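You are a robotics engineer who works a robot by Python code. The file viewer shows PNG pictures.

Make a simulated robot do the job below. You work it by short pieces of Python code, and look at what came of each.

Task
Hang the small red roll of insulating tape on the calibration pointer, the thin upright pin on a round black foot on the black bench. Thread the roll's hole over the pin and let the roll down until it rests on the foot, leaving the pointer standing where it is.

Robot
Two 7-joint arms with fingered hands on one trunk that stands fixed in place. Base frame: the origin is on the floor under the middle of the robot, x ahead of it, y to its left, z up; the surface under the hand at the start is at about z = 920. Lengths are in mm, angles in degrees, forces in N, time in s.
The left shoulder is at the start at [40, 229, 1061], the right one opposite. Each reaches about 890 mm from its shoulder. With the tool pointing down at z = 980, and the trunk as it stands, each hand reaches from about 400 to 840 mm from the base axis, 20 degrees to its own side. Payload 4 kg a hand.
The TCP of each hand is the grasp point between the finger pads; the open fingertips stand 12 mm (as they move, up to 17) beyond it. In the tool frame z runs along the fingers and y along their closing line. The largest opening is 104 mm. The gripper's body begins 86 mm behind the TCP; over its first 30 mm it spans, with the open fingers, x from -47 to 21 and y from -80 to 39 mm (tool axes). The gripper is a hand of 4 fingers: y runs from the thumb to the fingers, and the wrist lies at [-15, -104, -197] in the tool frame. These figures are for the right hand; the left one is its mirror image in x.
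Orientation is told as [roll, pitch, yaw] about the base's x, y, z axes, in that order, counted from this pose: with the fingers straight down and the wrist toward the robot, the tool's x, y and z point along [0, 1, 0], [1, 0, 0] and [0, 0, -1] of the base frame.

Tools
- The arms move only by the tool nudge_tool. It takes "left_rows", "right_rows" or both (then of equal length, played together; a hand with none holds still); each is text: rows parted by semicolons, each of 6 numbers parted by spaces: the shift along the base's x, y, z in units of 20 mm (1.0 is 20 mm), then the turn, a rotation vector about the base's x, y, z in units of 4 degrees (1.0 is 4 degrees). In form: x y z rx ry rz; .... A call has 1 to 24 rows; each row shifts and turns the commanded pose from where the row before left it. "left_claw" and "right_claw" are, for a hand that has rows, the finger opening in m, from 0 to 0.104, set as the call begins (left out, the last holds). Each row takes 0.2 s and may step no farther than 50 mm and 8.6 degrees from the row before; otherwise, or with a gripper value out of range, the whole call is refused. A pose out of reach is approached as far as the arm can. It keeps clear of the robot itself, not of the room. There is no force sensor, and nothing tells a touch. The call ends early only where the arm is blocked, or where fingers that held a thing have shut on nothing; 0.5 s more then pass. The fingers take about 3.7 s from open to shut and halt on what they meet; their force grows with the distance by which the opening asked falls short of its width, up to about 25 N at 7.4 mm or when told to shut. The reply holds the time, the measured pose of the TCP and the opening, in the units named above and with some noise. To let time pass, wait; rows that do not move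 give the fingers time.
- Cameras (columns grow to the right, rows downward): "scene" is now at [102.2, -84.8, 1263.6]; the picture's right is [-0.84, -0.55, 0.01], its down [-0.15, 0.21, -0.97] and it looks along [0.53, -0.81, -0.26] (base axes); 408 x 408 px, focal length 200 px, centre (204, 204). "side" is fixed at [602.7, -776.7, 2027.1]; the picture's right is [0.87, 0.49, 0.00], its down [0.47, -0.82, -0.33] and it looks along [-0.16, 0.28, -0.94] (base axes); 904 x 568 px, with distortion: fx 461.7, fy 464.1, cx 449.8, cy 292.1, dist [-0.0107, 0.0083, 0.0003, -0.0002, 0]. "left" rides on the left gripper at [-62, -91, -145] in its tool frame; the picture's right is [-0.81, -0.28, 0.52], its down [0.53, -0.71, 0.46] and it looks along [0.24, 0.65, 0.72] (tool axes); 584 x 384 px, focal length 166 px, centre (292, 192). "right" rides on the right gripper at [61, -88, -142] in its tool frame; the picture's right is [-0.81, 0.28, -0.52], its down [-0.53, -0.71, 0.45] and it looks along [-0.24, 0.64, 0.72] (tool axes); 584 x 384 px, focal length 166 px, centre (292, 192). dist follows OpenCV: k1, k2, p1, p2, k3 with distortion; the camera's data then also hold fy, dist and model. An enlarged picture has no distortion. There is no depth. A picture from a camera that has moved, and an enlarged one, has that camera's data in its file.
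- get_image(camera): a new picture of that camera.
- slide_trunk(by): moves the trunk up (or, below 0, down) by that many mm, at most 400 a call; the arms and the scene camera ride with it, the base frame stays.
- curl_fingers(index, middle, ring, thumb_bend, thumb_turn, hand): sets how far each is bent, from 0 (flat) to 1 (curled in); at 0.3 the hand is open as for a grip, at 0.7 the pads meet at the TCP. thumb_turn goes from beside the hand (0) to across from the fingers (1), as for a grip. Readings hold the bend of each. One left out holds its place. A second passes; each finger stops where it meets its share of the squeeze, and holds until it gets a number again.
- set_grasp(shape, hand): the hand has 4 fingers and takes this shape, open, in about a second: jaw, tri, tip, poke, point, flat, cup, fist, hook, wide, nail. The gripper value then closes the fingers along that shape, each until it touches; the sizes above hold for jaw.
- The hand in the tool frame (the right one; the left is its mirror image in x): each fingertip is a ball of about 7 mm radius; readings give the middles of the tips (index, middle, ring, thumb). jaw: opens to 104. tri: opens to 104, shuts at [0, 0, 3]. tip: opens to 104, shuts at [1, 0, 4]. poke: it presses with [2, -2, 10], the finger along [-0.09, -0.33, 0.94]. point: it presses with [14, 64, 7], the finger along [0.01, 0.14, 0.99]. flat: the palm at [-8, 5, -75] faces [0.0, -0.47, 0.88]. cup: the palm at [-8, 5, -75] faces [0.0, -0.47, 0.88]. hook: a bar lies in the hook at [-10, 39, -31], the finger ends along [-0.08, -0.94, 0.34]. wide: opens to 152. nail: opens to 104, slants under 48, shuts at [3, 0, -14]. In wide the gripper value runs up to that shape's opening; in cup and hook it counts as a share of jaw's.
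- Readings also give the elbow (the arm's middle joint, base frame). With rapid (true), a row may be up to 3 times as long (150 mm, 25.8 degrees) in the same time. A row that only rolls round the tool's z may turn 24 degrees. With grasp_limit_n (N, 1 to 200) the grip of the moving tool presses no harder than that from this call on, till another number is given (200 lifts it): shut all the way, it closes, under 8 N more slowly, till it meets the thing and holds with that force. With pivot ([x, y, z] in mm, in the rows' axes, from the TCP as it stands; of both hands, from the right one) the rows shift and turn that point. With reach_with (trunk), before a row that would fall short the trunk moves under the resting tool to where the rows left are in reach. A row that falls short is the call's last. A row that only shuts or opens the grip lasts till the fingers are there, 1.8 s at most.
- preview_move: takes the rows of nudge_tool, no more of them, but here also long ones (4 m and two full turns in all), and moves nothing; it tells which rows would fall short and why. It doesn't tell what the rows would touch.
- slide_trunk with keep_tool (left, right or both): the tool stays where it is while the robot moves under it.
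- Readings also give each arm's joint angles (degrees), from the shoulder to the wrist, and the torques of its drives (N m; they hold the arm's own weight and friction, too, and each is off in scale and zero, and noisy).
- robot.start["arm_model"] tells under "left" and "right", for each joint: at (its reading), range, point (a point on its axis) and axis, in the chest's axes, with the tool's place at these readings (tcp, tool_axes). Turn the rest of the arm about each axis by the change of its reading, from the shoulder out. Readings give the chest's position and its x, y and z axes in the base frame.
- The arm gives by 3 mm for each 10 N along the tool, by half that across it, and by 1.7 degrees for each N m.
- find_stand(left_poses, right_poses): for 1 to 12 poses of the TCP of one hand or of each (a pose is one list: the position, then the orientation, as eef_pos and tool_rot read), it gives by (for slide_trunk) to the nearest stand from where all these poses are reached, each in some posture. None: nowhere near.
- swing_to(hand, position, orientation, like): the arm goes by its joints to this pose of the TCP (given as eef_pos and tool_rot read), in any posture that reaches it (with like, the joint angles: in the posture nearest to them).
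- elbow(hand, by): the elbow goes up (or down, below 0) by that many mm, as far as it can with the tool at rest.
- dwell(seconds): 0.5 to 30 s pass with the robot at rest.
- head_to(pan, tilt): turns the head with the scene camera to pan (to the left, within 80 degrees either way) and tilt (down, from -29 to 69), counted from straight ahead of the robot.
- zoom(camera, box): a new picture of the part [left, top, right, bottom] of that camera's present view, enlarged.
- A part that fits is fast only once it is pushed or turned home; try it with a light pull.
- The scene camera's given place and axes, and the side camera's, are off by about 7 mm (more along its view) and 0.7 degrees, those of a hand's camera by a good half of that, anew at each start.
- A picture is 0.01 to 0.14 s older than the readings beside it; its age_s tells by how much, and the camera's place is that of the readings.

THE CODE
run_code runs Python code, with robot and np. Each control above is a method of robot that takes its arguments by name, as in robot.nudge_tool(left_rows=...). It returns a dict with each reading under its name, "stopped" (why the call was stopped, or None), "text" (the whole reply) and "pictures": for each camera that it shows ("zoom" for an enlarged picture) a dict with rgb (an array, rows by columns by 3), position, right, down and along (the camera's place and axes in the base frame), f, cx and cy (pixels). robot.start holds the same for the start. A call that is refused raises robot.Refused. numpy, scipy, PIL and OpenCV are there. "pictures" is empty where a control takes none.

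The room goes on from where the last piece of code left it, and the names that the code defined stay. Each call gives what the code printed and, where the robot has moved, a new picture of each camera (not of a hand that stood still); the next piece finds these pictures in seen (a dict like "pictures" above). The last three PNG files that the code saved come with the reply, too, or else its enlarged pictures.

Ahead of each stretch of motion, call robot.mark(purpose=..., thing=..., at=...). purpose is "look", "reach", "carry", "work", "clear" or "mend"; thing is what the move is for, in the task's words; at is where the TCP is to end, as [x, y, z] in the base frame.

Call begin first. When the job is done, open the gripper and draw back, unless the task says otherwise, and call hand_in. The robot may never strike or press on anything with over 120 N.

Request:
begin()

```text
The code runs in /workdir/runs/start0.
t: 0.0
left_eef_pos: [550.1, -8.4, 1259.1]
left_tool_rot: [0.1, 0.0, 0.1]
left_finger_gap: 103.7
left_shape: jaw
left_bend: [0.3, 0.3, 0.3, 0.3, 0.97]
left_fingertips: [[-6.4, 57.7, 3.3], [10.5, 58.5, 3.7], [28.2, 59.4, 0.5], [-0.2, -59.2, 1.2]]
left_joint angles: [132.2, 6.8, -82.6, 60.6, -90.1, 99.2, -126.0]
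left_joint torques: [16.89, 2.85, 5.0, -3.43, -0.62, -0.5, -0.01]
left_elbow: [293.3, 237.5, 1294.4]
right_eef_pos: [255.1, -373.1, 1306.0]
right_tool_rot: [0.0, 0.0, 0.0]
right_finger_gap: 103.8
right_shape: jaw
right_bend: [0.3, 0.3, 0.3, 0.3, 0.97]
right_fingertips: [[5.7, 57.9, 3.2], [-11.2, 58.6, 3.9], [-27.8, 59.6, 0.0], [0.2, -58.6, 2.3]]
right_joint angles: [30.9, 128.5, 27.9, 97.6, 131.1, -100.1, 23.5]
right_joint torques: [-0.15, 8.1, 4.23, -4.03, -0.11, 0.64, 0.16]
right_elbow: [-52.1, -490.4, 1270.7]
trunk travel left (down, up): [-266.0, 241.0]
chest position: [14.2, 0.9, 1061.3]
chest axes: [[0.9999, 0.0003, -0.0133], [-0.0003, 1.0, 0.0], [0.0133, 0.0, 0.9999]]
head pan, tilt: [-56.9, 14.7]
at 0 s; pictures: scene, right, left, side
```

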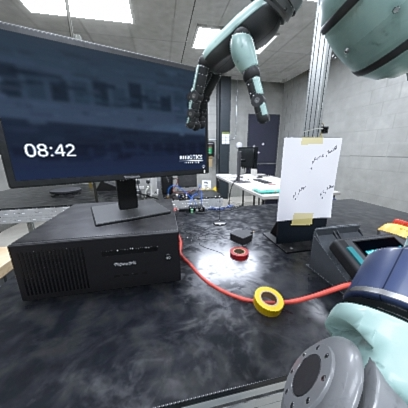

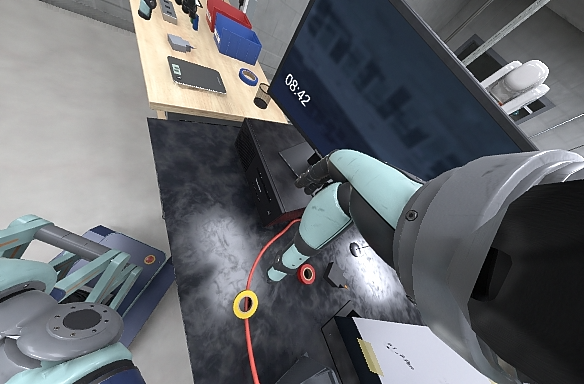

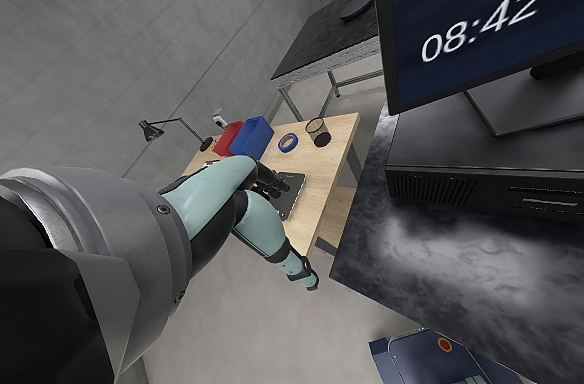

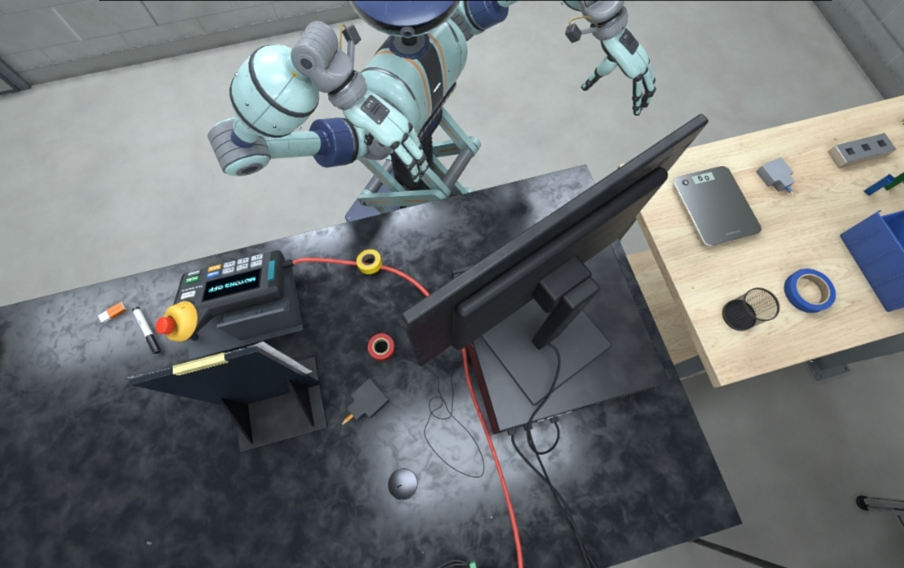

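```python
import json
print(robot.start.keys())
for k,p in robot.start['pictures'].items():
    print(k,{a:(b if a!='rgb' else b.shape) for a,b in p.items()})
print(robot.start['arm_model'])
z1=robot.zoom(camera='side',box=[330,310,480,520])
z2=robot.zoom(camera='scene',box=[190,180,290,280])
z3=robot.zoom(camera='right',box=[280,220,400,300])
for z in (z1,z2,z3):
    p=z['pictures']['zoom']; print({a:(b if a!='rgb' else b.shape) for a,b in p.items()})
```

```text
dict_keys(['stopped', 'text', 't', 'left_eef_pos', 'left_tool_rot', 'left_finger_gap', 'left_shape', 'left_bend', 'left_fingertips', 'left_joint angles', 'left_joint torques', 'left_elbow', 'right_eef_pos', 'right_tool_rot', 'right_finger_gap', 'right_shape', 'right_bend', 'right_fingertips', 'right_joint angles', 'right_joint torques', 'right_elbow', 'trunk travel left (down, up)', 'chest position', 'chest axes', 'head pan, tilt', 'pictures', 'arm_model'])
scene {'position': array([ 102.2,  -84.8, 1263.6]), 'right': array([-0.8372, -0.5468,  0.0111]), 'down': array([-0.1517,  0.2126, -0.9653]), 'along': array([ 0.5255, -0.8098, -0.2609]), 'f': 200.2, 'cx': 204.0, 'cy': 204.0, 'age_s': 0.02, 'rgb': (408, 408, 3)}
right {'position': array([ 167.6, -311.8, 1448.9]), 'right': array([ 0.2766, -0.8097,  0.5175]), 'down': array([-0.7123, -0.5342, -0.4552]), 'along': array([ 0.6451, -0.2427, -0.7246]), 'f': 165.6, 'cx': 292.0, 'cy': 192.0, 'age_s': 0.022, 'rgb': (384, 584, 3)}
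left {'position': array([ 460.7,  -70.1, 1402.2]), 'right': array([-0.2742, -0.8095, -0.5192]), 'down': array([-0.7136,  0.5331, -0.4545]), 'along': array([ 0.6448,  0.2459, -0.7238]), 'f': 165.6, 'cx': 292.0, 'cy': 192.0, 'age_s': 0.017, 'rgb': (384, 584, 3)}
side {'position': array([ 602.7, -776.7, 2027.1]), 'right': array([0.8702, 0.4927, 0.    ]), 'down': array([ 0.4656, -0.8223, -0.3272]), 'along': array([-0.1612,  0.2848, -0.9449]), 'f': 461.7, 'cx': 449.8, 'cy': 292.1, 'fy': 464.1, 'dist': array([-0.0107,  0.0083,  0.0003, -0.0002,  0.    ]), 'model': 'radial', 'age_s': 0.047, 'rgb': (568, 904, 3)}
{'left': {'at': [132.23, 6.82, -82.56, 60.56, -90.1, 99.17, -125.99], 'range': [[-66.0, 170.0], [-23.0, 147.0], [-147.0, 147.0], [2.0, 144.0], [-164.0, 164.0], [-115.0, 115.0], [-172.0, 172.0]], 'point': [[25.9, 158.0, 0.7], [25.9, 228.9, 0.7], [101.0, 241.2, 70.7], [276.1, 239.9, 239.3], [331.2, 177.1, 303.6], [407.4, 5.7, 407.7], [441.6, 5.7, 364.6]], 'axis': [[0.0, -1.0, 0.0], [-0.6819, 0.0, 0.7315], [-0.7263, -0.1187, -0.677], [0.6874, -0.1285, -0.7148], [-0.3551, 0.7991, -0.4852], [0.6323, 0.5876, 0.5049], [-0.6231, -0.0015, 0.7821]], 'slides': [False, False, False, False, False, False, False], 'tcp': [517.1, -9.0, 213.3], 'tool_axes': [[-0.0009, 1.0, 0.0013], [0.9996, 0.0008, 0.0269], [0.0269, 0.0013, -0.9996]]}, 'right': {'at': [30.92, 128.51, 27.92, 97.61, 131.05, -100.09, 23.47], 'range': [[-66.0, 170.0], [-23.0, 147.0], [-147.0, 147.0], [2.0, 144.0], [-164.0, 164.0], [-115.0, 115.0], [-172.0, 172.0]], 'point': [[25.9, -157.9, 0.7], [25.9, -228.9, 0.7], [-7.9, -309.7, 55.5], [-69.7, -489.6, 206.9], [-17.0, -472.4, 296.5], [111.3, -388.2, 446.4], [145.5, -388.2, 403.4]], 'axis': [[0.0, -1.0, 0.0], [-0.851, 0.0, -0.5251], [-0.327, -0.7825, 0.5299], [-0.7616, 0.5502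, 0.3425], [0.5979, 0.3926, 0.6988], [0.3117, -0.9171, 0.2485], [0.6223, -0.0006, -0.7828]], 'slides': [False, False, False, False, False, False, False], 'tcp': [220.8, -373.3, 252.0], 'tool_axes': [[0.0, 1.0, -0.0008], [0.9997, 0.0, 0.0259], [0.0259, -0.0008, -0.9997]]}}
{'position': array([ 602.7, -776.7, 2027.1]), 'right': array([0.8702, 0.4927, 0.    ]), 'down': array([ 0.4656, -0.8223, -0.3272]), 'along': array([-0.1612,  0.2848, -0.9449]), 'f': 1258.3, 'cx': 574.2, 'cy': -48.5, 'age_s': 0.047, 'rgb': (571, 904, 3)}
{'position': array([ 102.2,  -84.8, 1263.6]), 'right': array([-0.8372, -0.5468,  0.0111]), 'down': array([-0.1517,  0.2126, -0.9653]), 'along': array([ 0.5255, -0.8098, -0.2609]), 'f': 816.9, 'cx': 57.1, 'cy': 97.9, 'age_s': 0.02, 'rgb': (408, 408, 3)}
{'position': array([ 167.6, -311.8, 1448.9]), 'right': array([ 0.2766, -0.8097,  0.5175]), 'down': array([-0.7123, -0.5342, -0.4552]), 'along': array([ 0.6451, -0.2427, -0.7246]), 'f': 794.9, 'cx': 61.6, 'cy': -134.4, 'age_s': 0.022, 'rgb': (384, 584, 3)}
at 0 s; pictures: 002_zoom.png, 003_zoom.png, 004_zoom.png
```

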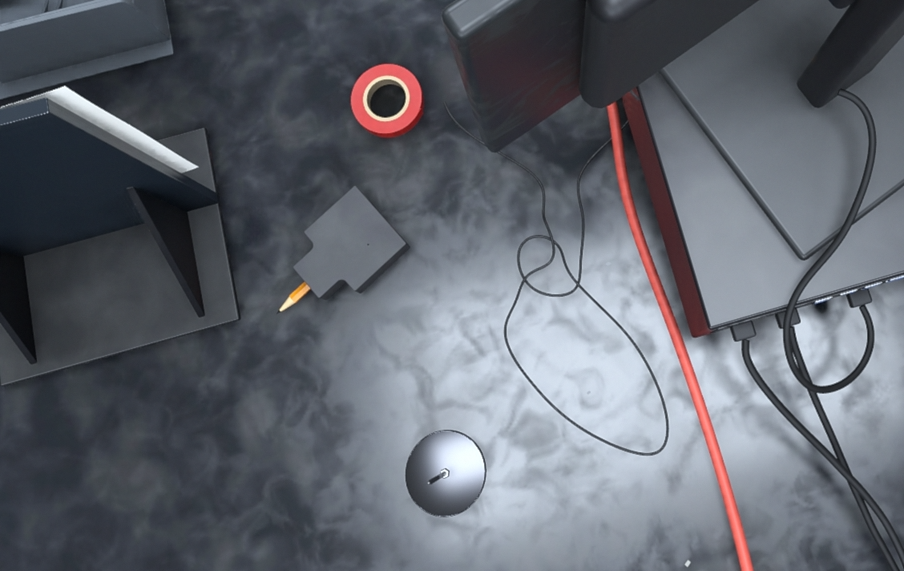

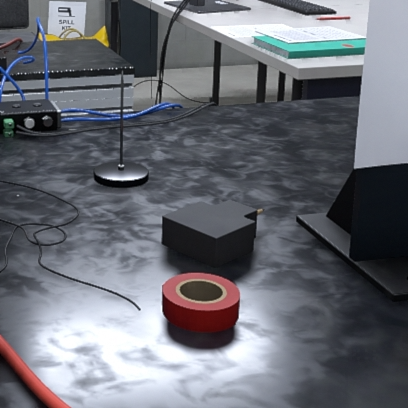

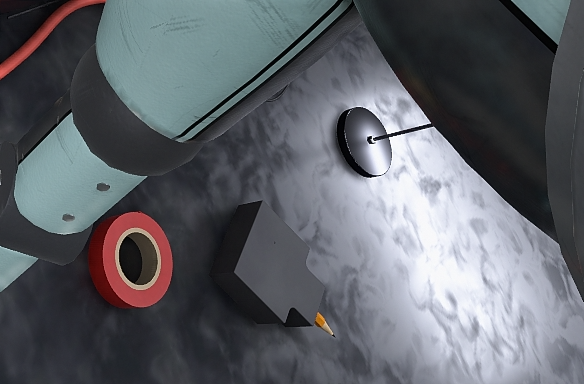

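```python
from PIL import Image
import cv2
def ray(p,u,v):
    fx=p['f']; fy=p.get('fy',fx)
    if 'dist' in p:
        K=np.array([[fx,0,p['cx']],[0,fy,p['cy']],[0,0,1]])
        x,y=cv2.undistortPoints(np.array([[[u,v]]],float),K,np.array(p['dist']))[0,0]
    else:
        x=(u-p['cx'])/fx; y=(v-p['cy'])/fy
    d=np.array(p['along'])+x*np.array(p['right'])+y*np.array(p['down'])
    return np.array(p['position'],float), d/np.linalg.norm(d)
def tri(rays):
    A=np.zeros((3,3));b=np.zeros(3)
    for o,d in rays:
        M=np.eye(3)-np.outer(d,d);A+=M;b+=M@o
    X=np.linalg.solve(A,b)
    return X,[round(float(np.linalg.norm((np.eye(3)-np.outer(d,d))@(X-o))),1) for o,d in rays]
def onz(p,u,v,z):
    o,d=ray(p,u,v); return o+d*(z-o[2])/d[2]
def proj(p,X):
    d=np.array(X,float)-p['position']
    z=d@p['along']; return np.array([p['cx']+p['f']*(d@p['right'])/z, p['cy']+p.get('fy',p['f'])*(d@p['down'])/z])
np.set_printoptions(precision=1,suppress=True)
A=z1['pictures']['zoom'];B=z2['pictures']['zoom'];C=z3['pictures']['zoom']
print('roll top',tri([ray(A,386,99),ray(B,201,290),ray(C,139,258)]))
print('pin base',tri([ray(A,445,473),ray(B,121.5,168),ray(C,370,140)]))
print('pin top',tri([ray(A,429,483),ray(B,122.5,68)]))
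S=robot.start['pictures']
za=robot.zoom(camera='side',box=[355,325,410,370])['pictures']['zoom']
zb=robot.zoom(camera='side',box=[375,460,430,505])['pictures']['zoom']
zc=robot.zoom(camera='scene',box=[200,190,240,230])['pictures']['zoom']
for p in (za,zb,zc): print(p['f'],p['cx'],p['cy'],p['rgb'].shape)
```

```text
roll top (array([ 339.8, -648.8,  940.2]), [1.5, 11.3, 10.8])
pin base (array([ 543.3, -883.2,  932.1]), [1.8, 12.4, 12.3])
pin top (array([ 539.9, -886.6, 1053.3]), [5.1, 5.1])
5882.2 1309.4 -417.4 (571, 904, 3)
5860.8 1053.2 -2122.5 (571, 904, 3)
2042.3 40.8 142.8 (408, 408, 3)
at 0 s; pictures: 005_zoom.png, 006_zoom.png, 007_zoom.png
```

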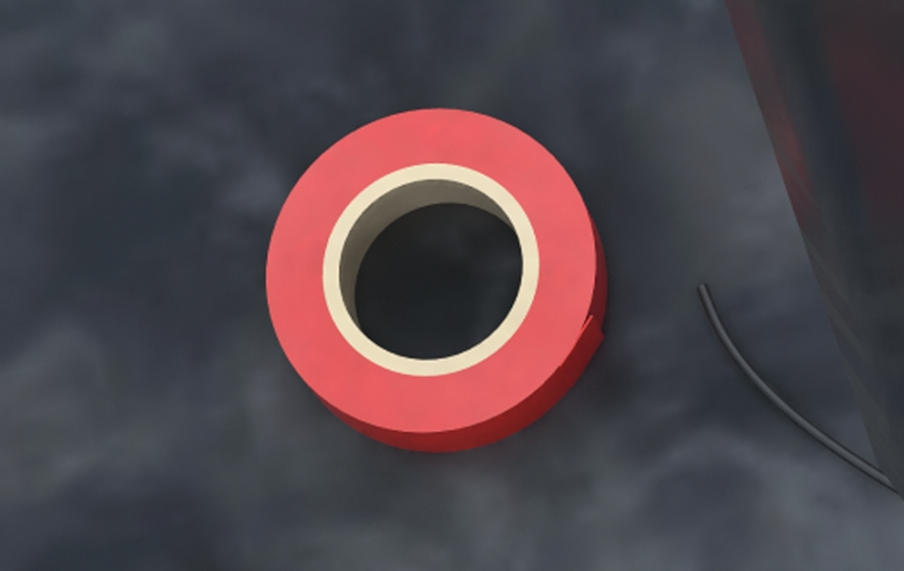

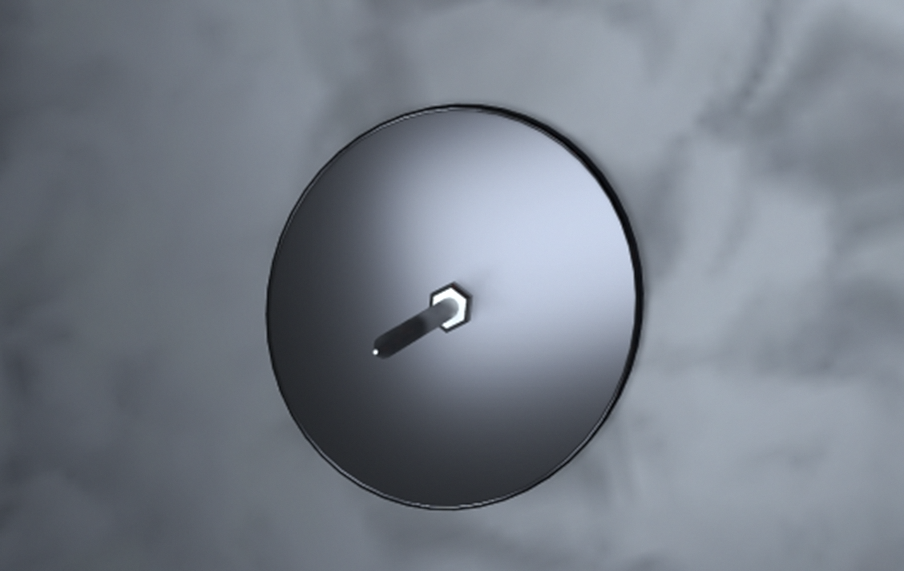

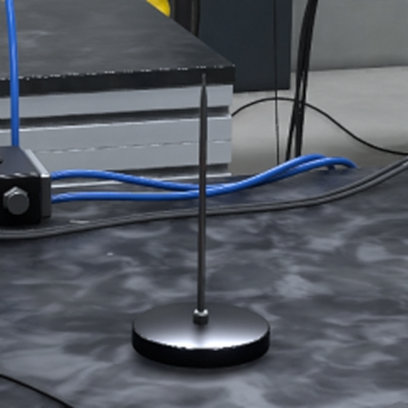

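```python
zd=robot.zoom(camera='scene',box=[222,236,258,272])['pictures']['zoom']
ze=robot.zoom(camera='side',box=[300,20,480,200])['pictures']['zoom']
zf=robot.zoom(camera='scene',box=[170,0,310,140])['pictures']['zoom']
for p in (zd,ze,zf): print(p['f'],p['cx'],p['cy'],p['rgb'].shape)
```

```text
2269.3 -204.0 -362.7 (408, 408, 3)
1463.9 642.1 861.3 (571, 904, 3)
583.5 99.1 594.5 (408, 408, 3)
at 0 s; pictures: 008_zoom.png, 009_zoom.png, 010_zoom.png
```

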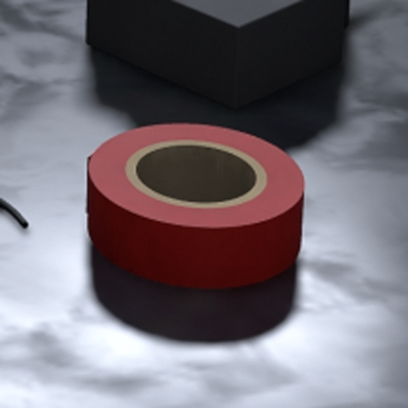

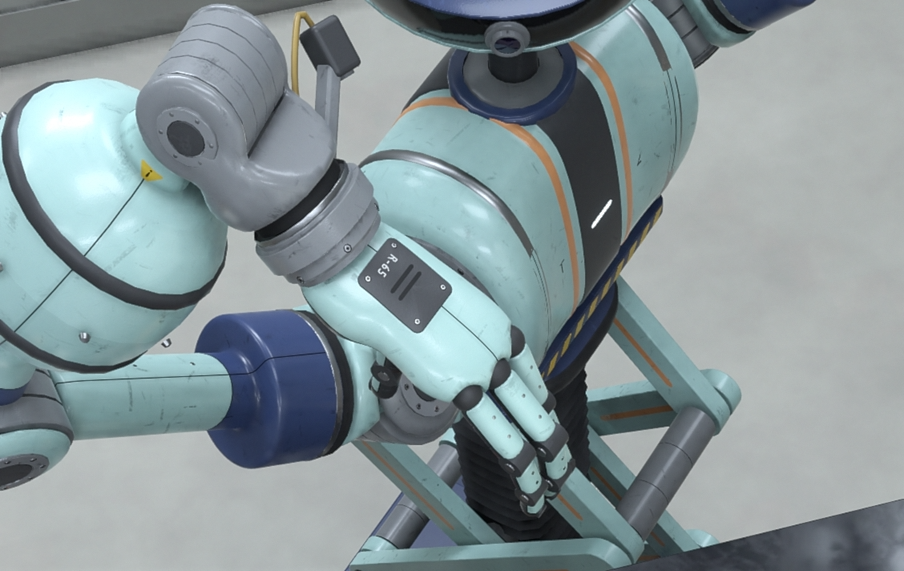

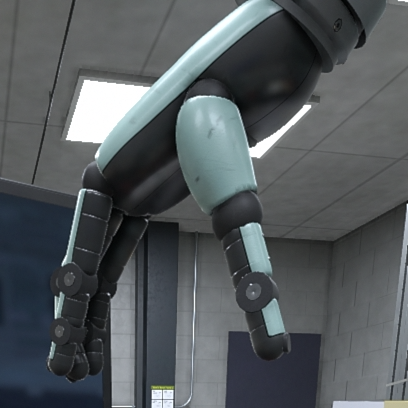

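```python
zg=robot.zoom(camera='side',box=[120,230,500,470])['pictures']['zoom']
zh=robot.zoom(camera='scene',box=[170,120,370,320])['pictures']['zoom']
zi=robot.zoom(camera='right',box=[200,190,480,384])['pictures']['zoom']
for p in (zg,zh,zi): print(p['f'],p['cx'],p['cy'],p['rgb'].shape)
def sv(p,name,s=2):
    im=Image.fromarray(p['rgb']); im.resize((im.width*s,im.height*s),Image.BICUBIC).save(name)
sv(zg,'g.png',1); sv(zh,'h.png',2); sv(zi,'i.png',2)
```

```text
1095.3 784.6 148.3 (571, 904, 3)
408.5 69.4 171.4 (408, 408, 3)
327.8 197.0 4.0 (384, 584, 3)
at 0 s; pictures: g.png, h.png, i.png
```

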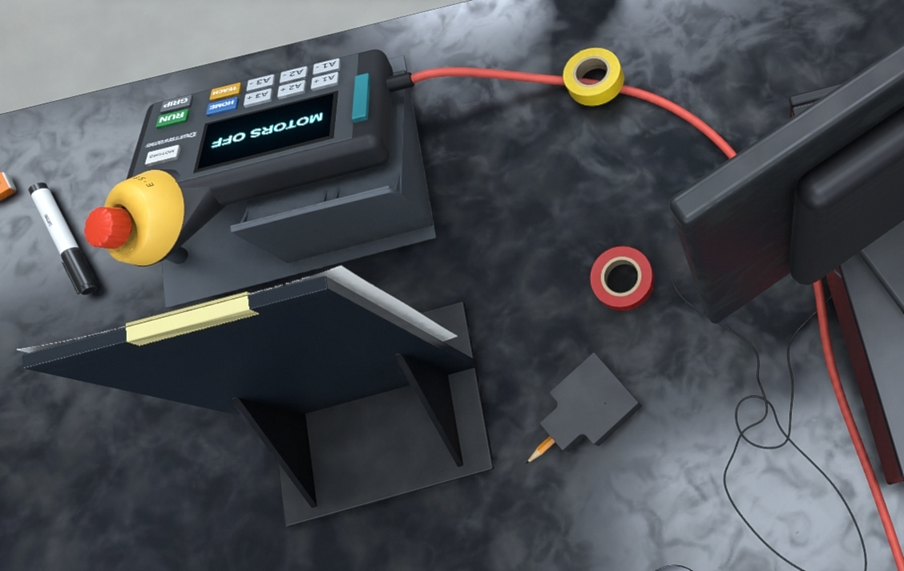

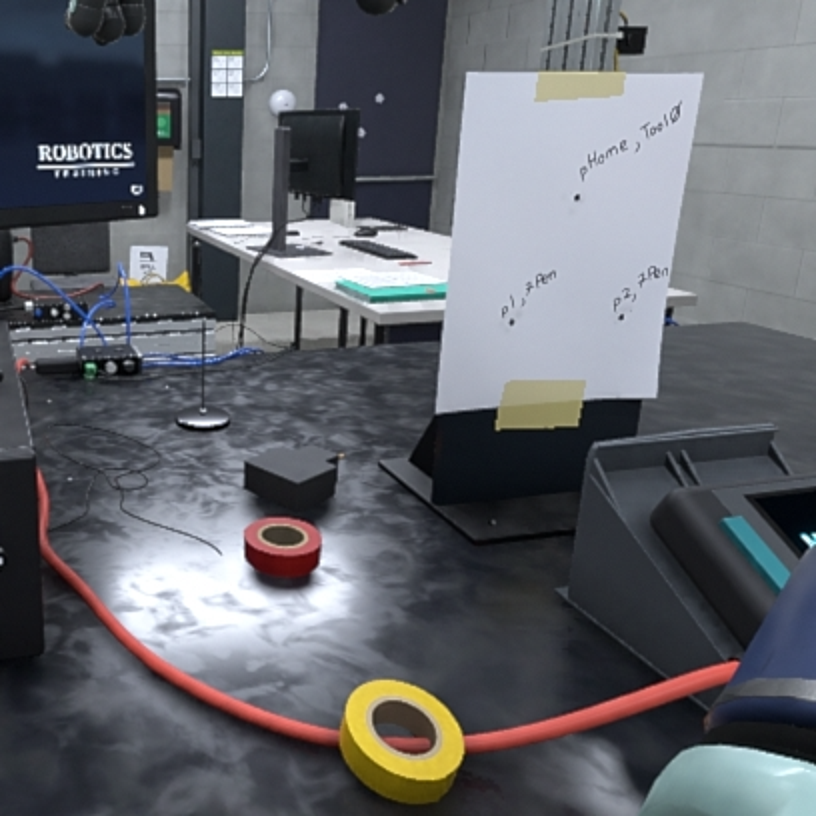

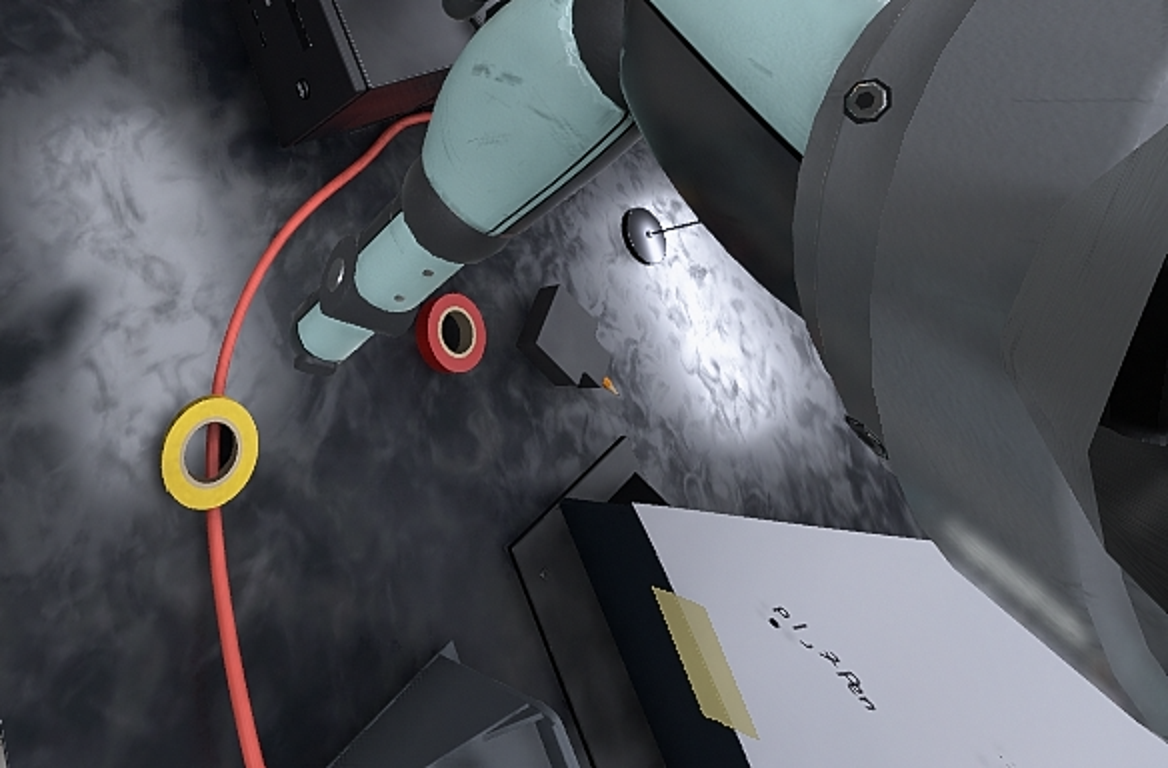

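```python
zj=robot.zoom(camera='side',box=[560,40,690,122])['pictures']['zoom']
zk=robot.zoom(camera='side',box=[370,130,465,190])['pictures']['zoom']
zl=robot.zoom(camera='right',box=[210,140,440,291])['pictures']['zoom']
from scipy.spatial.transform import Rotation as Rot
R0=np.array([[0,1,0],[1,0,0],[0,0,-1]],float).T
def Rtool(rpy): return Rot.from_euler('xyz',rpy,degrees=True).as_matrix()@R0
def rpy_of(R): return Rot.from_matrix(R@R0.T).as_euler('xyz',degrees=True)
def tips(r,h='right'):
    R=Rtool(r[h+'_tool_rot']); return np.array(r[h+'_eef_pos'])+np.array(r[h+'_fingertips'])@R.T
def draw(p,pts,name,s=1,rad=None):
    im=cv2.resize(p['rgb'],None,fx=s,fy=s,interpolation=cv2.INTER_CUBIC).copy()
    for X in pts:
        u=proj(p,X)*s; z=(np.array(X)-p['position'])@p['along']
        rr=3 if rad is None else int(rad*p['f']/z*s)
        cv2.circle(im,(int(round(u[0])),int(round(u[1]))),rr,(255,255,0),1)
    Image.fromarray(im).save(name)
draw(zj,tips(robot.start,'left'),'j.png',1,7)
draw(zk,tips(robot.start),'k.png',1,7)
draw(zl,tips(robot.start),'l.png',2,7)
print([proj(zf,X) for X in tips(robot.start)])
print([proj(zj,X) for X in tips(robot.start,'left')])
print([proj(zk,X) for X in tips(robot.start)])
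print([proj(zl,X)*2 for X in tips(robot.start)])
```

```text
[array([ 61. , 364.4]), array([ 77.2, 368.8]), array([ 91.6, 364.8]), array([268.4, 349.7])]
[array([519.4, 485.9]), array([542.9, 447.5]), array([572.1, 399. ]), array([167.5, 311.2])]
[array([498.2, 322. ]), array([456.7, 391.1]), array([415.2, 446.8]), array([-25.3,  91.1])]
[array([454.4, 235.6]), array([505.6, 270.3]), array([565. , 294.7]), array([309.2, 738.5])]
at 0 s; pictures: j.png, k.png, l.png
```

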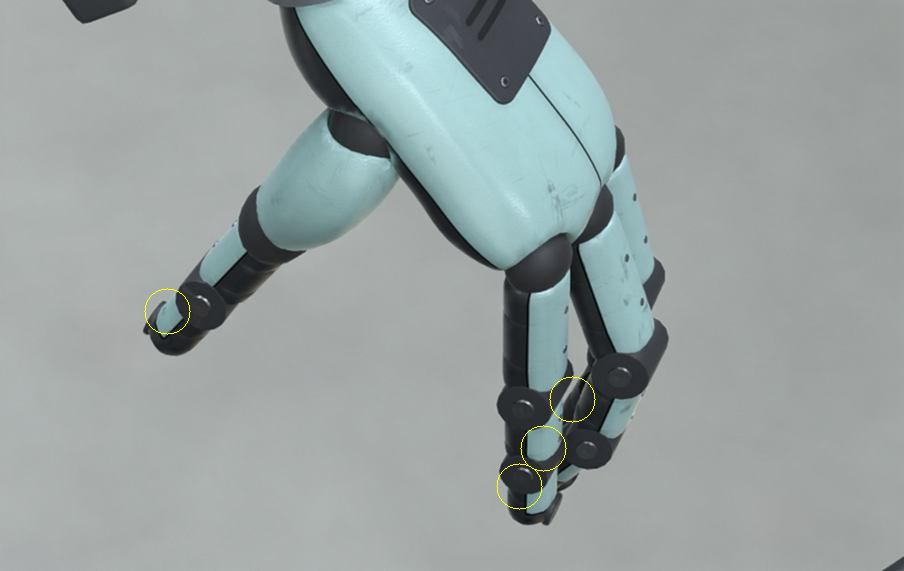

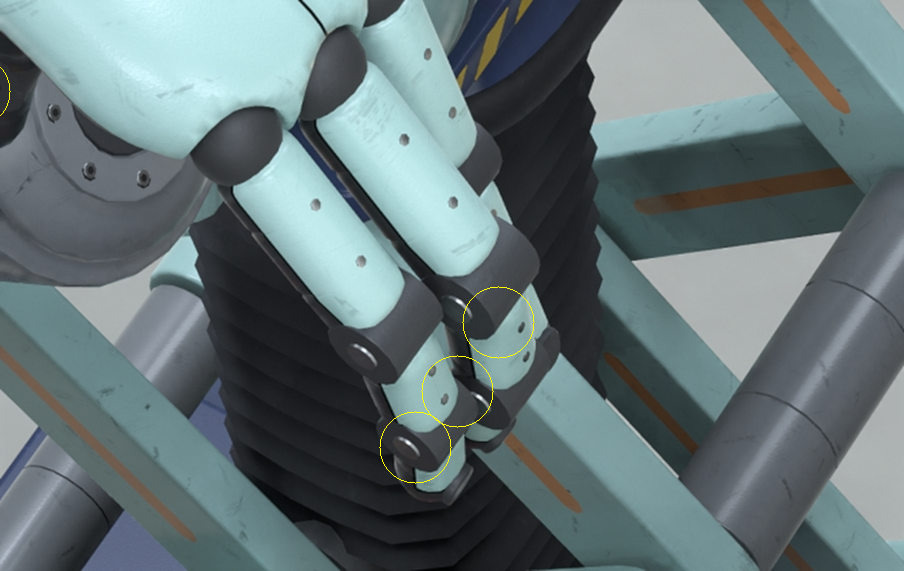

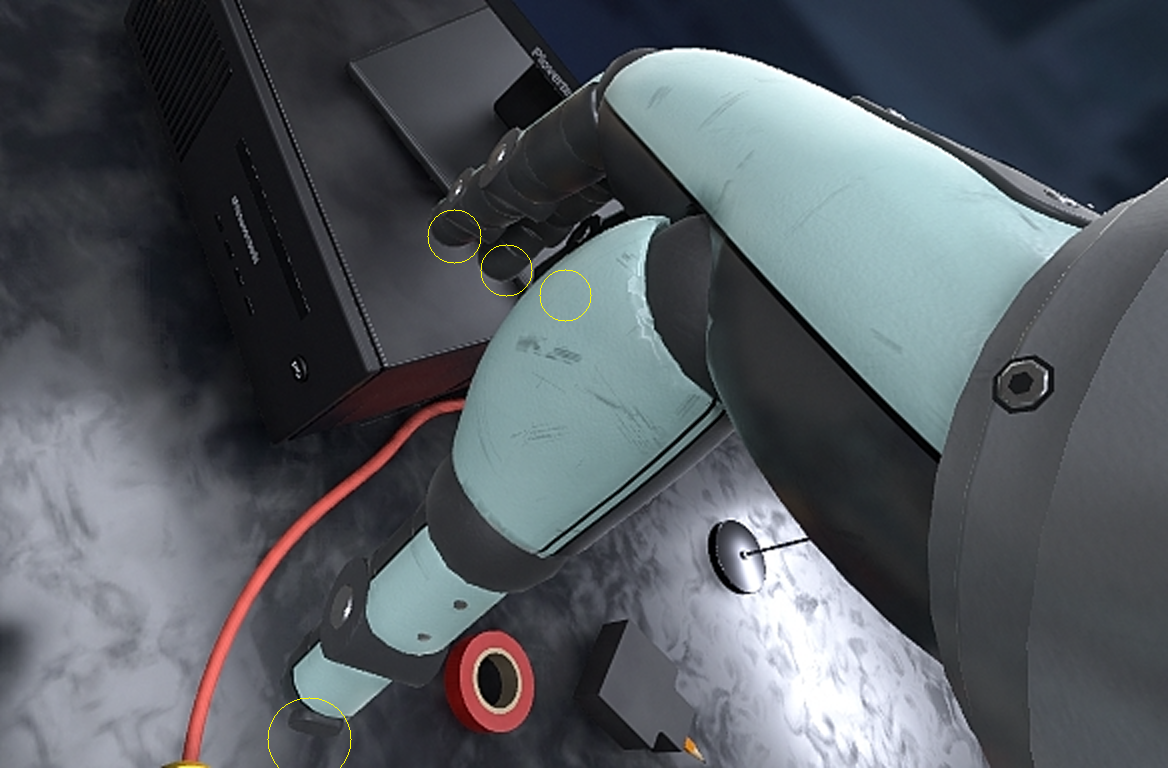

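```python
from scipy.optimize import least_squares
cams=['side','scene','right']
def corr(p,e):
    M=np.array([p['right'],p['down'],p['along']],float).T
    U,_,Vt=np.linalg.svd(M); M=U@Vt
    q=dict(p); q['position']=np.array(p['position'])+M@e[:3]
    M2=M@Rot.from_rotvec(np.radians(e[3:])).as_matrix()
    q['right'],q['down'],q['along']=M2.T
    return q
tr=tips(robot.start); tl=tips(robot.start,'left')
known=[('scene',zf,(61,363),tr[0],2),('scene',zf,(77,369),tr[1],2),('scene',zf,(93,366),tr[2],2),('scene',zf,(268,346),tr[3],3),
('side',zj,(528,503),tl[0],4),('side',zj,(173,333),tl[3],4),('side',zk,(427,462),tr[2],9),
('right',zl,(228,111.5),tr[0],2.5),('right',zl,(253,129),tr[1],2.5)]
obs={
'roll':[('side',za,(431,269.5),3),('scene',zd,(196,174.5),2),('right',C,(139,258),1)],
'pinbase':[('side',zb,(450,306),3),('scene',zc,(201,312),2),('right',C,(372,140),1)],
'pintop':[('side',zb,(376,352),3),('scene',zc,(204,72),3)],
'pencil':[('side',A,(278,313),1.5),('scene',B,(264,211),1.5),('right',C,(335,337),1.5)],
'blk1':[('side',A,(355,186),1.5),('scene',B,(219,238),2),('right',C,(232,272),1.5)],
'blk2':[('side',A,(409,243),1.5),('scene',B,(163,216),1.5),('right',C,(262,201),1.5)],
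'stand_near':[('side',zg,(463,302),1.5),('scene',zh,(238,270),1.2),('right',zi,(255,274),1.2)],
'stand_far':[('side',zg,(492,469),1.5),('scene',zh,(189.5,229.5),1.2),('right',zi,(312,218),1.2)],
'paperTL':[('side',zg,(340,265),1.5),('scene',zh,(233.5,36),1)],
'paperBL':[('side',zg,(457,338),1.5),('scene',zh,(218,207),1),('right',zi,(316,251.5),1)],
'paperTR':[('side',zg,(17,349),1.5),('scene',zh,(352,36.5),1)],
'yellow':[('side',zg,(593,72),2),('scene',zh,(202,363.5),1),('right',zi,(106,226),1)],
'pend':[('side',zg,(436,238),1.5),('scene',zh,(278,295.5),1.2),('right',zi,(226,320.5),1.2)],
}
def bundle(extra=None):
    names=list(obs)
    X0=[tri([ray(p,*uv) for c,p,uv,s in obs[n]])[0] for n in names]
    def res(x):
        E={c:x[6*i:6*i+6] for i,c in enumerate(cams)}; P=dict(zip(names,x[18:].reshape(-1,3)))
        r=[]
        for c in cams:
            k=0.6 if c=='right' else 1
            r+=list(E[c]/(k*np.array([5,5,8,.5,.5,.5])))
        for c,p,uv,X,s in known: r+=list((proj(corr(p,E[c]),X)-uv)/s)
        for n in names:
            for c,p,uv,s in obs[n]: r+=list((proj(corr(p,E[c]),P[n])-uv)/s)
        r+=list((P['pintop'][:2]-P['pinbase'][:2])/0.5)
        r+=[(P['blk1'][2]-P['blk2'][2])/0.5,(P['stand_near'][2]-P['stand_far'][2])/0.7]
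        if extra: r+=list(extra(E,P))
        return np.array(r)
    s=least_squares(res,np.r_[np.zeros(18),np.ravel(X0)],loss='soft_l1')
    x=s.x; cov=np.linalg.inv(s.jac.T@s.jac); sd=np.sqrt(np.diag(cov))
    E={c:x[6*i:6*i+6] for i,c in enumerate(cams)}; P=dict(zip(names,x[18:].reshape(-1,3)))
    print('cost',s.cost,len(s.fun),'max',np.abs(s.fun).max())
    for c in cams: print(c,np.round(E[c],2).tolist())
    for i,n in enumerate(names): print(n,P[n],sd[18+3*i:21+3*i])
    return E,P
E,P=bundle()
cs=corr(S['side'],E['side']);cc=corr(S['scene'],E['scene']);cr=corr(S['right'],E['right'])
g=corr(zg,E['side']);h_=corr(zh,E['scene'])
print('monitor top right',tri([ray(g,671,203),ray(cc,209,68)]))
print('monitor bot right',tri([ray(g,709,316),ray(h_,79,109)]))
print('monitor top left', onz(cs,703,114,1440))
print('pendant top corner',tri([ray(g,398,187),ray(h_,297,222)]))
print('estop',tri([ray(g,105,228),ray(cc,400,221)]))
print('PC front top corner',tri([ray(corr(zl,E['right']),192,184),ray(h_,17,226)]))
print('PC back top corner',onz(corr(A,E['side']),712,330,1020))
```

```text
cost 12.252787389111443 112 max 3.244200094790766
side [0.42, 1.24, -1.08, 0.28, -0.14, -0.16]
scene [0.85, 0.34, 0.28, 0.05, -0.63, 1.13]
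right [-1.5, 2.33, -15.57, -0.3, 0.02, 0.02]
roll [ 337.1 -647.1  938.8] [2.2 2.3 3.4]
pinbase [ 541.8 -881.9  935.3] [2.9 3.2 4.1]
pintop [ 541.9 -882.  1051.5] [2.8 3.1 3.7]
pencil [ 355.4 -846.1  934.2] [2.7 3.4 4.3]
blk1 [ 356.9 -725.3  949.1] [2.5 2.8 3.6]
blk2 [ 420.6 -744.5  949.1] [2.6 2.8 3.6]
stand_near [ 208.7 -747.2  925.9] [2.7 3.3 4.2]
stand_far [ 327.8 -867.3  925.9] [2.9 3.7 4.2]
paperTL [ 255.  -778.4 1298.5] [2.2 2.7 2.6]
paperBL [ 256.3 -780.3 1017.6] [2.5 3.1 3.4]
paperTR [ 102.9 -930.6 1297.8] [2.8 3.5 3.4]
yellow [ 190.6 -474.6  945.1] [2.3 2.3 3.7]
pend [ 143.3 -706.6  922.3] [2.8 3.2 4.3]
monitor top right (array([ 473.4, -673. , 1503.4]), [4.0, 4.0])
monitor bot right (array([ 471.9, -670.3, 1185.4]), [1.7, 1.7])
monitor top left [ 699.2 -146.8 1440. ]
pendant top corner (array([ 133.2, -692.1, 1046.3]), [2.0, 2.0])
estop (array([ -69.2, -857.7, 1057.6]), [0.2, 0.2])
PC front top corner (array([ 421.5, -445.7, 1064.7]), [0.4, 0.4])
PC back top corner [ 671.5 -685.6 1020. ]
at 0 s; pictures: none, as the robot has not moved
```

```python
def Rgrip(az,th,phi=0):
    a=np.radians(az);t=np.radians(th)
    h=np.array([np.cos(a),np.sin(a),0]);up=np.array([0,0,1.])
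    x=np.cos(t)*h+np.sin(t)*up; z=np.sin(t)*h-np.cos(t)*up; y=np.cross(z,x)
    R=np.array([x,y,z]).T
    return Rot.from_rotvec(-h*np.radians(phi)).as_matrix()@R   # phi>0: fingers up, thumb down
pin=np.array([542,-882.]); roll=np.array([337,-647.])
sh=np.array([40,-229,1061.])
for th in (25,30,35,40,45,50,60):
    for az in (0,-10,-20,-30,-40):
        R=Rgrip(az,th); rp=rpy_of(R)
        w=np.r_[pin,947]+R@np.array([-15,-104,-197])
        out=[]
        for zs in ([947],[1085],[947,1085]):
            try:
                r=robot.find_stand(right_poses=[[*pin,z,*map(float,rp)] for z in zs]); out.append(r.get('by'))
            except robot.Refused as e: out.append(str(e))
        print(th,az,w,round(np.linalg.norm((w-sh)[:2])),out)
print(r)
```

```text
25 0 [ 445.1 -778.  1119.2] 682 [None, None, None]
25 -10 [ 464.7 -762.8 1119.2] 682 [None, None, None]
25 -20 [ 486.6 -751.1 1119.2] 687 [None, None, None]
25 -30 [ 510.1 -743.5 1119.2] 697 [None, None, None]
25 -40 [ 534.7 -740.1 1119.2] 711 [None, None, None]
30 0 [ 430.5 -778.  1110.1] 674 [None, None, None]
30 -10 [ 450.3 -760.2 1110.1] 671 [None, None, None]
30 -20 [ 472.8 -746.1 1110.1] 674 [None, None, None]
30 -30 [ 497.4 -736.2 1110.1] 683 [None, None, None]
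30 -40 [ 523.4 -730.7 1110.1] 697 [None, None, None]
35 0 [ 416.7 -778.  1099.8] 666 [None, None, None]
35 -10 [ 436.7 -757.8 1099.8] 661 [None, None, None]
35 -20 [ 459.8 -741.4 1099.8] 662 [None, None, None]
35 -30 [ 485.5 -729.3 1099.8] 670 [None, None, None]
35 -40 [ 512.9 -721.8 1099.8] 683 [None, None, None]
40 0 [ 403.9 -778.  1088.3] 659 [None, None, None]
40 -10 [ 424.  -755.6 1088.3] 652 [None, None, None]
40 -20 [ 447.8 -737.  1088.3] 651 [None, None, None]
40 -30 [ 474.4 -722.9 1088.3] 658 [None, None, None]
40 -40 [ 503.  -713.5 1088.3] 670 [None, None, None]
45 0 [ 392.1 -778.  1075.7] 652 [None, None, None]
45 -10 [ 412.4 -753.5 1075.7] 643 [None, None, None]
45 -20 [ 436.7 -733.  1075.7] 641 [None, None, None]
45 -30 [ 464.2 -717.  1075.7] 647 [None, None, None]
45 -40 [ 494.  -706.  1075.7] 659 [None, None, None]
50 0 [ 381.4 -778.  1062.1] 647 [None, None, None]
50 -10 [ 401.9 -751.7 1062.1] 636 [None, None, None]
50 -20 [ 426.7 -729.4 1062.1] 632 [None, None, None]
50 -30 [ 455.  -711.7 1062.1] 637 [None, None, None]
50 -40 [ 485.9 -699.1 1062.1] 648 [None, None, None]
60 0 [ 363.9 -778.  1032.5] 637 [None, None, None]
60 -10 [ 384.7 -748.7 1032.5] 624 [0.0, 100.0, None]
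60 -20 [ 410.2 -723.4 1032.5] 618 [0.0, 100.0, 0.0]
60 -30 [ 439.8 -702.9 1032.5] 620 [0.0, 100.0, 0.0]
60 -40 [ 472.4 -687.8 1032.5] 630 [None, None, None]
{'stopped': None, 'text': 'by: None', 'by': None, 'pictures': {}}
at 0 s; pictures: scene, side
```

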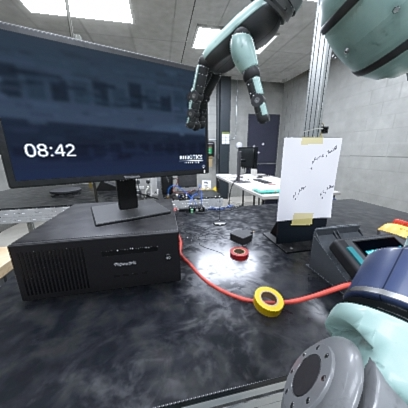

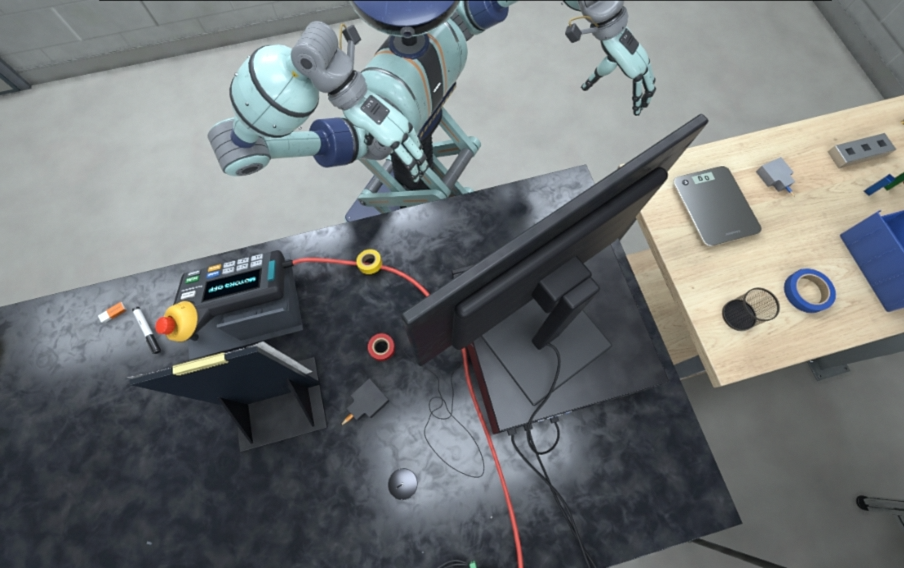

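```python
AM=robot.start['arm_model']['right']
q0=np.array(AM['at']); PT=np.array(AM['point']); AX=np.array(AM['axis']); AX/=np.linalg.norm(AX,axis=1)[:,None]
def rows_text(rows): return '; '.join(' '.join('%.4f'%v for v in r) for r in rows)
def row(p0,Ra,p1,Rb): return np.r_[(np.array(p1)-p0)/20,np.degrees(Rot.from_matrix(Rb@Ra.T).as_rotvec())/4]
ps=np.array(robot.start['right_eef_pos']); Rs=Rtool(robot.start['right_tool_rot'])
def prev(poses,p=None,R=None):
    p=ps if p is None else p; R=Rs if R is None else R
    rows=[]
    for pp,RR in poses:
        rows.append(row(p,R,pp,RR)); p=np.array(pp,float);R=RR
    return robot.preview_move(right_rows=rows_text(rows))
for th in (35,40,45,50,55):
    R=Rgrip(-18,th)
    r=prev([([290,-560,1060],R),([*roll,937],R),([*roll,1050],R),([*pin,1080],R),([*pin,947],R)])
    print(th,r['text'])
print(proj(cs,robot.start['right_elbow']),proj(corr(ze,E['side']),S['scene']['position']),proj(corr(ze,E['side']),robot.start['right_elbow']))
```

```text
35 right hand would fall short: row 4, 5 (row 4: the arm is stretched; short by 22.0 mm and 0.0 degrees; another posture of the arm reaches the last pose; with reach_with the robot looks for a place from which the rows are in reach)
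right fingertips at the last pose, as now bent (base frame): [[529.0, -940.0, 949.0], [516.0, -936.0, 938.0], [501.0, -931.0, 932.0], [560.0, -827.0, 946.0]]
40 right hand would fall short: row 4 (row 4: the arm is stretched; short by 8.0 mm and 0.0 degrees; another posture of the arm reaches the last pose; with reach_with the robot looks for a place from which the rows are in reach)
right fingertips at the last pose, as now bent (base frame): [[529.0, -940.0, 949.0], [517.0, -937.0, 937.0], [502.0, -932.0, 930.0], [560.0, -827.0, 946.0]]
45 every row is in reach
right fingertips at the last pose, as now bent (base frame): [[529.0, -939.0, 950.0], [518.0, -937.0, 937.0], [504.0, -932.0, 928.0], [560.0, -827.0, 946.0]]
50 right hand would fall short: row 1, 2 (row 1: joint 4 at its end (1 is at the shoulder); short by 59.0 mm and 23.0 degrees; another posture of the arm reaches the last pose; with reach_with the robot looks for a place from which the rows are in reach)
right fingertips at the last pose, as now bent (base frame): [[529.0, -939.0, 950.0], [519.0, -937.0, 937.0], [505.0, -933.0, 926.0], [561.0, -827.0, 946.0]]
55 right hand would fall short: row 1, 2 (row 1: joint 4 at its end (1 is at the shoulder); short by 80.0 mm and 30.0 degrees; another posture of the arm reaches the last pose; with reach_with the robot looks for a place from which the rows are in reach)
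right fingertips at the last pose, as now bent (base frame): [[528.0, -939.0, 951.0], [520.0, -938.0, 936.0], [507.0, -933.0, 925.0], [561.0, -827.0, 946.0]]
[232.5 143.1] [509.2  60.7] [-47.  391.2]
at 0 s; pictures: scene, side
```

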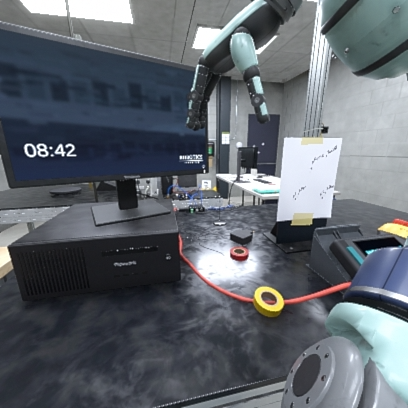

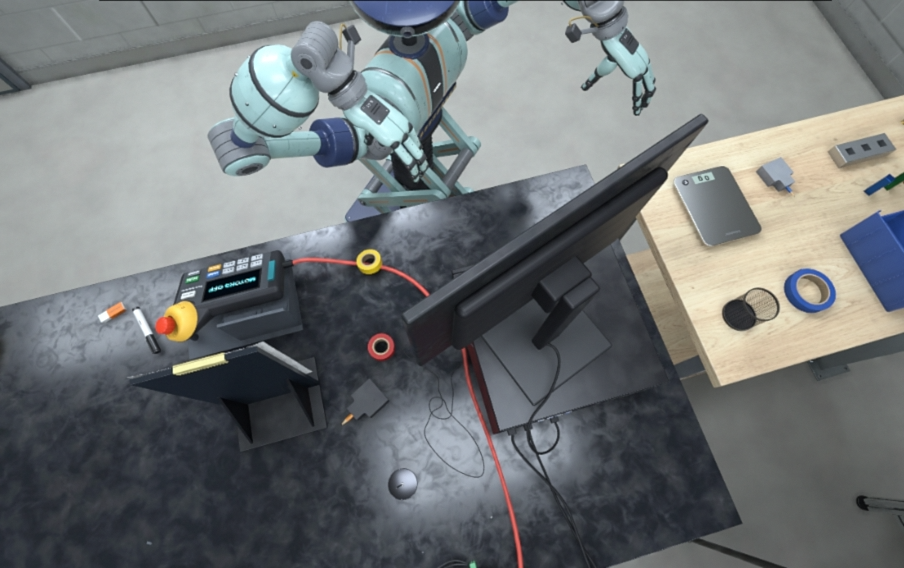

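```python
zac,zdc,zbc,zcc,zfc,zec=corr(za,E['side']),corr(zd,E['scene']),corr(zb,E['side']),corr(zc,E['scene']),corr(zf,E['scene']),corr(ze,E['side'])
zt=P['roll'][2]
a,b=onz(zac,266,275,zt),onz(zac,596,265,zt);print('OD',np.linalg.norm(a-b))
a,b=onz(zac,339,272,zt),onz(zac,523,267,zt);print('ID',np.linalg.norm(a-b))
f=onz(zdc,199,227,zt)
for H in (17,18,19,20,21): print(H,proj(zdc,f-[0,0,H]))
a,b=onz(zbc,267,315,930),onz(zbc,638,298,930);print('foot D',np.linalg.norm(a-b))
for z in (928,930,932): print('foot top centre',z,proj(zcc,[*P['pinbase'][:2],z]))
# finger joints on planes x_tool=const
def ontool(p,u,v,xt):
    o,d=ray(p,u,v); n=Rs[:,0]; t=((ps+n*xt-o)@n)/(d@n); return Rs.T@(o+t*d-ps)
for n,(u,v,xt) in dict(mcp=(97,174,14),pip=(70,280,9),dip=(65,333,7),tip=(61,363,6),tmcp=(235,213,4),tip_=(257,292,2),tt=(268,346,0)).items(): print(n,ontool(zfc,u,v,xt))
def fk(q,dz=0,shift=np.array([0,0,0.])):
    R=np.eye(3);t=np.zeros(3);pts=[];axs=[]
    for i in range(7):
        p=R@PT[i]+t;a=R@AX[i];pts.append(p);axs.append(a)
        Q=Rot.from_rotvec(a*np.radians(q[i]-q0[i])).as_matrix()
        R=Q@R;t=Q@(t-p)+p
    tcp=R@np.array(AM['tcp'])+t; Rt=R@np.array(AM['tool_axes']).T
    Cq=Rot.from_rotvec([0,0.0259,0]).as_matrix(); c=np.array([27.6,0.2,1059.5+dz])+shift
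    return np.array(pts)@Cq.T+c,np.array(axs)@Cq.T,Cq@tcp+c,Cq@Rt
pts,axs,tcp,Rt=fk(q0);print(pts,tcp)
print('joints in tool',(pts[5:]-tcp)@Rt, np.round(axs[5:]@Rt,3).tolist())
zm=corr(robot.zoom(camera='side',box=[190,0,480,190])['pictures']['zoom'],E['side'])
draw(zm,list(pts)+[cr['position'],S['right']['position']],'m.png',1,5)
zn=corr(robot.zoom(camera='side',box=[390,270,560,380])['pictures']['zoom'],E['side'])
sv(zn,'n.png',1)
print(zm['f'],[(X-zm['position'])@zm['along'] for X in pts], proj(zm,robot.start['right_elbow']))
```

```text
OD 62.16181615450465
ID 34.66318749061506
17 [196.9 281.4]
18 [196.7 284.6]
19 [196.6 287.7]
20 [196.5 290.9]
21 [196.4 294.1]
foot D 64.26954507401474
foot top centre 928 [201.  327.2]
foot top centre 930 [201.  323.2]
foot top centre 932 [201.1 319.2]
mcp [ 14.   27.  -81.1]
pip [  9.   48.2 -38.3]
dip [  7.   53.9 -13. ]
tip [ 6.  57.9  2.1]
tmcp [  4.  -40.7 -54.2]
tip_ [  2.  -52.2 -20.7]
tt [  0.  -58.2   2.6]
[[  53.5 -157.7 1059.5]
 [  53.5 -228.7 1059.5]
 [  21.1 -309.5 1115.2]
 [ -36.7 -489.4 1268.1]
 [  18.3 -472.2 1356.3]
 [ 150.4 -388.  1502.9]
 [ 183.5 -388.  1459. ]] [ 254.9 -373.1 1305.7]
joints in tool [[ -15.1 -104.4 -197.2]
 [ -15.   -71.4 -153.3]] [[-0.917, 0.318, -0.24], [0.0, 0.602, 0.799]]
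1388.1 [np.float64(1182.8101998135508), np.float64(1162.386446084138), np.float64(1092.0019701272358), np.float64(905.5540979915122), np.float64(818.1891810803461), np.float64(682.3087796911594), np.float64(718.2160866150596)] [144.7 430.5]
at 0 s; pictures: m.png, n.png
```

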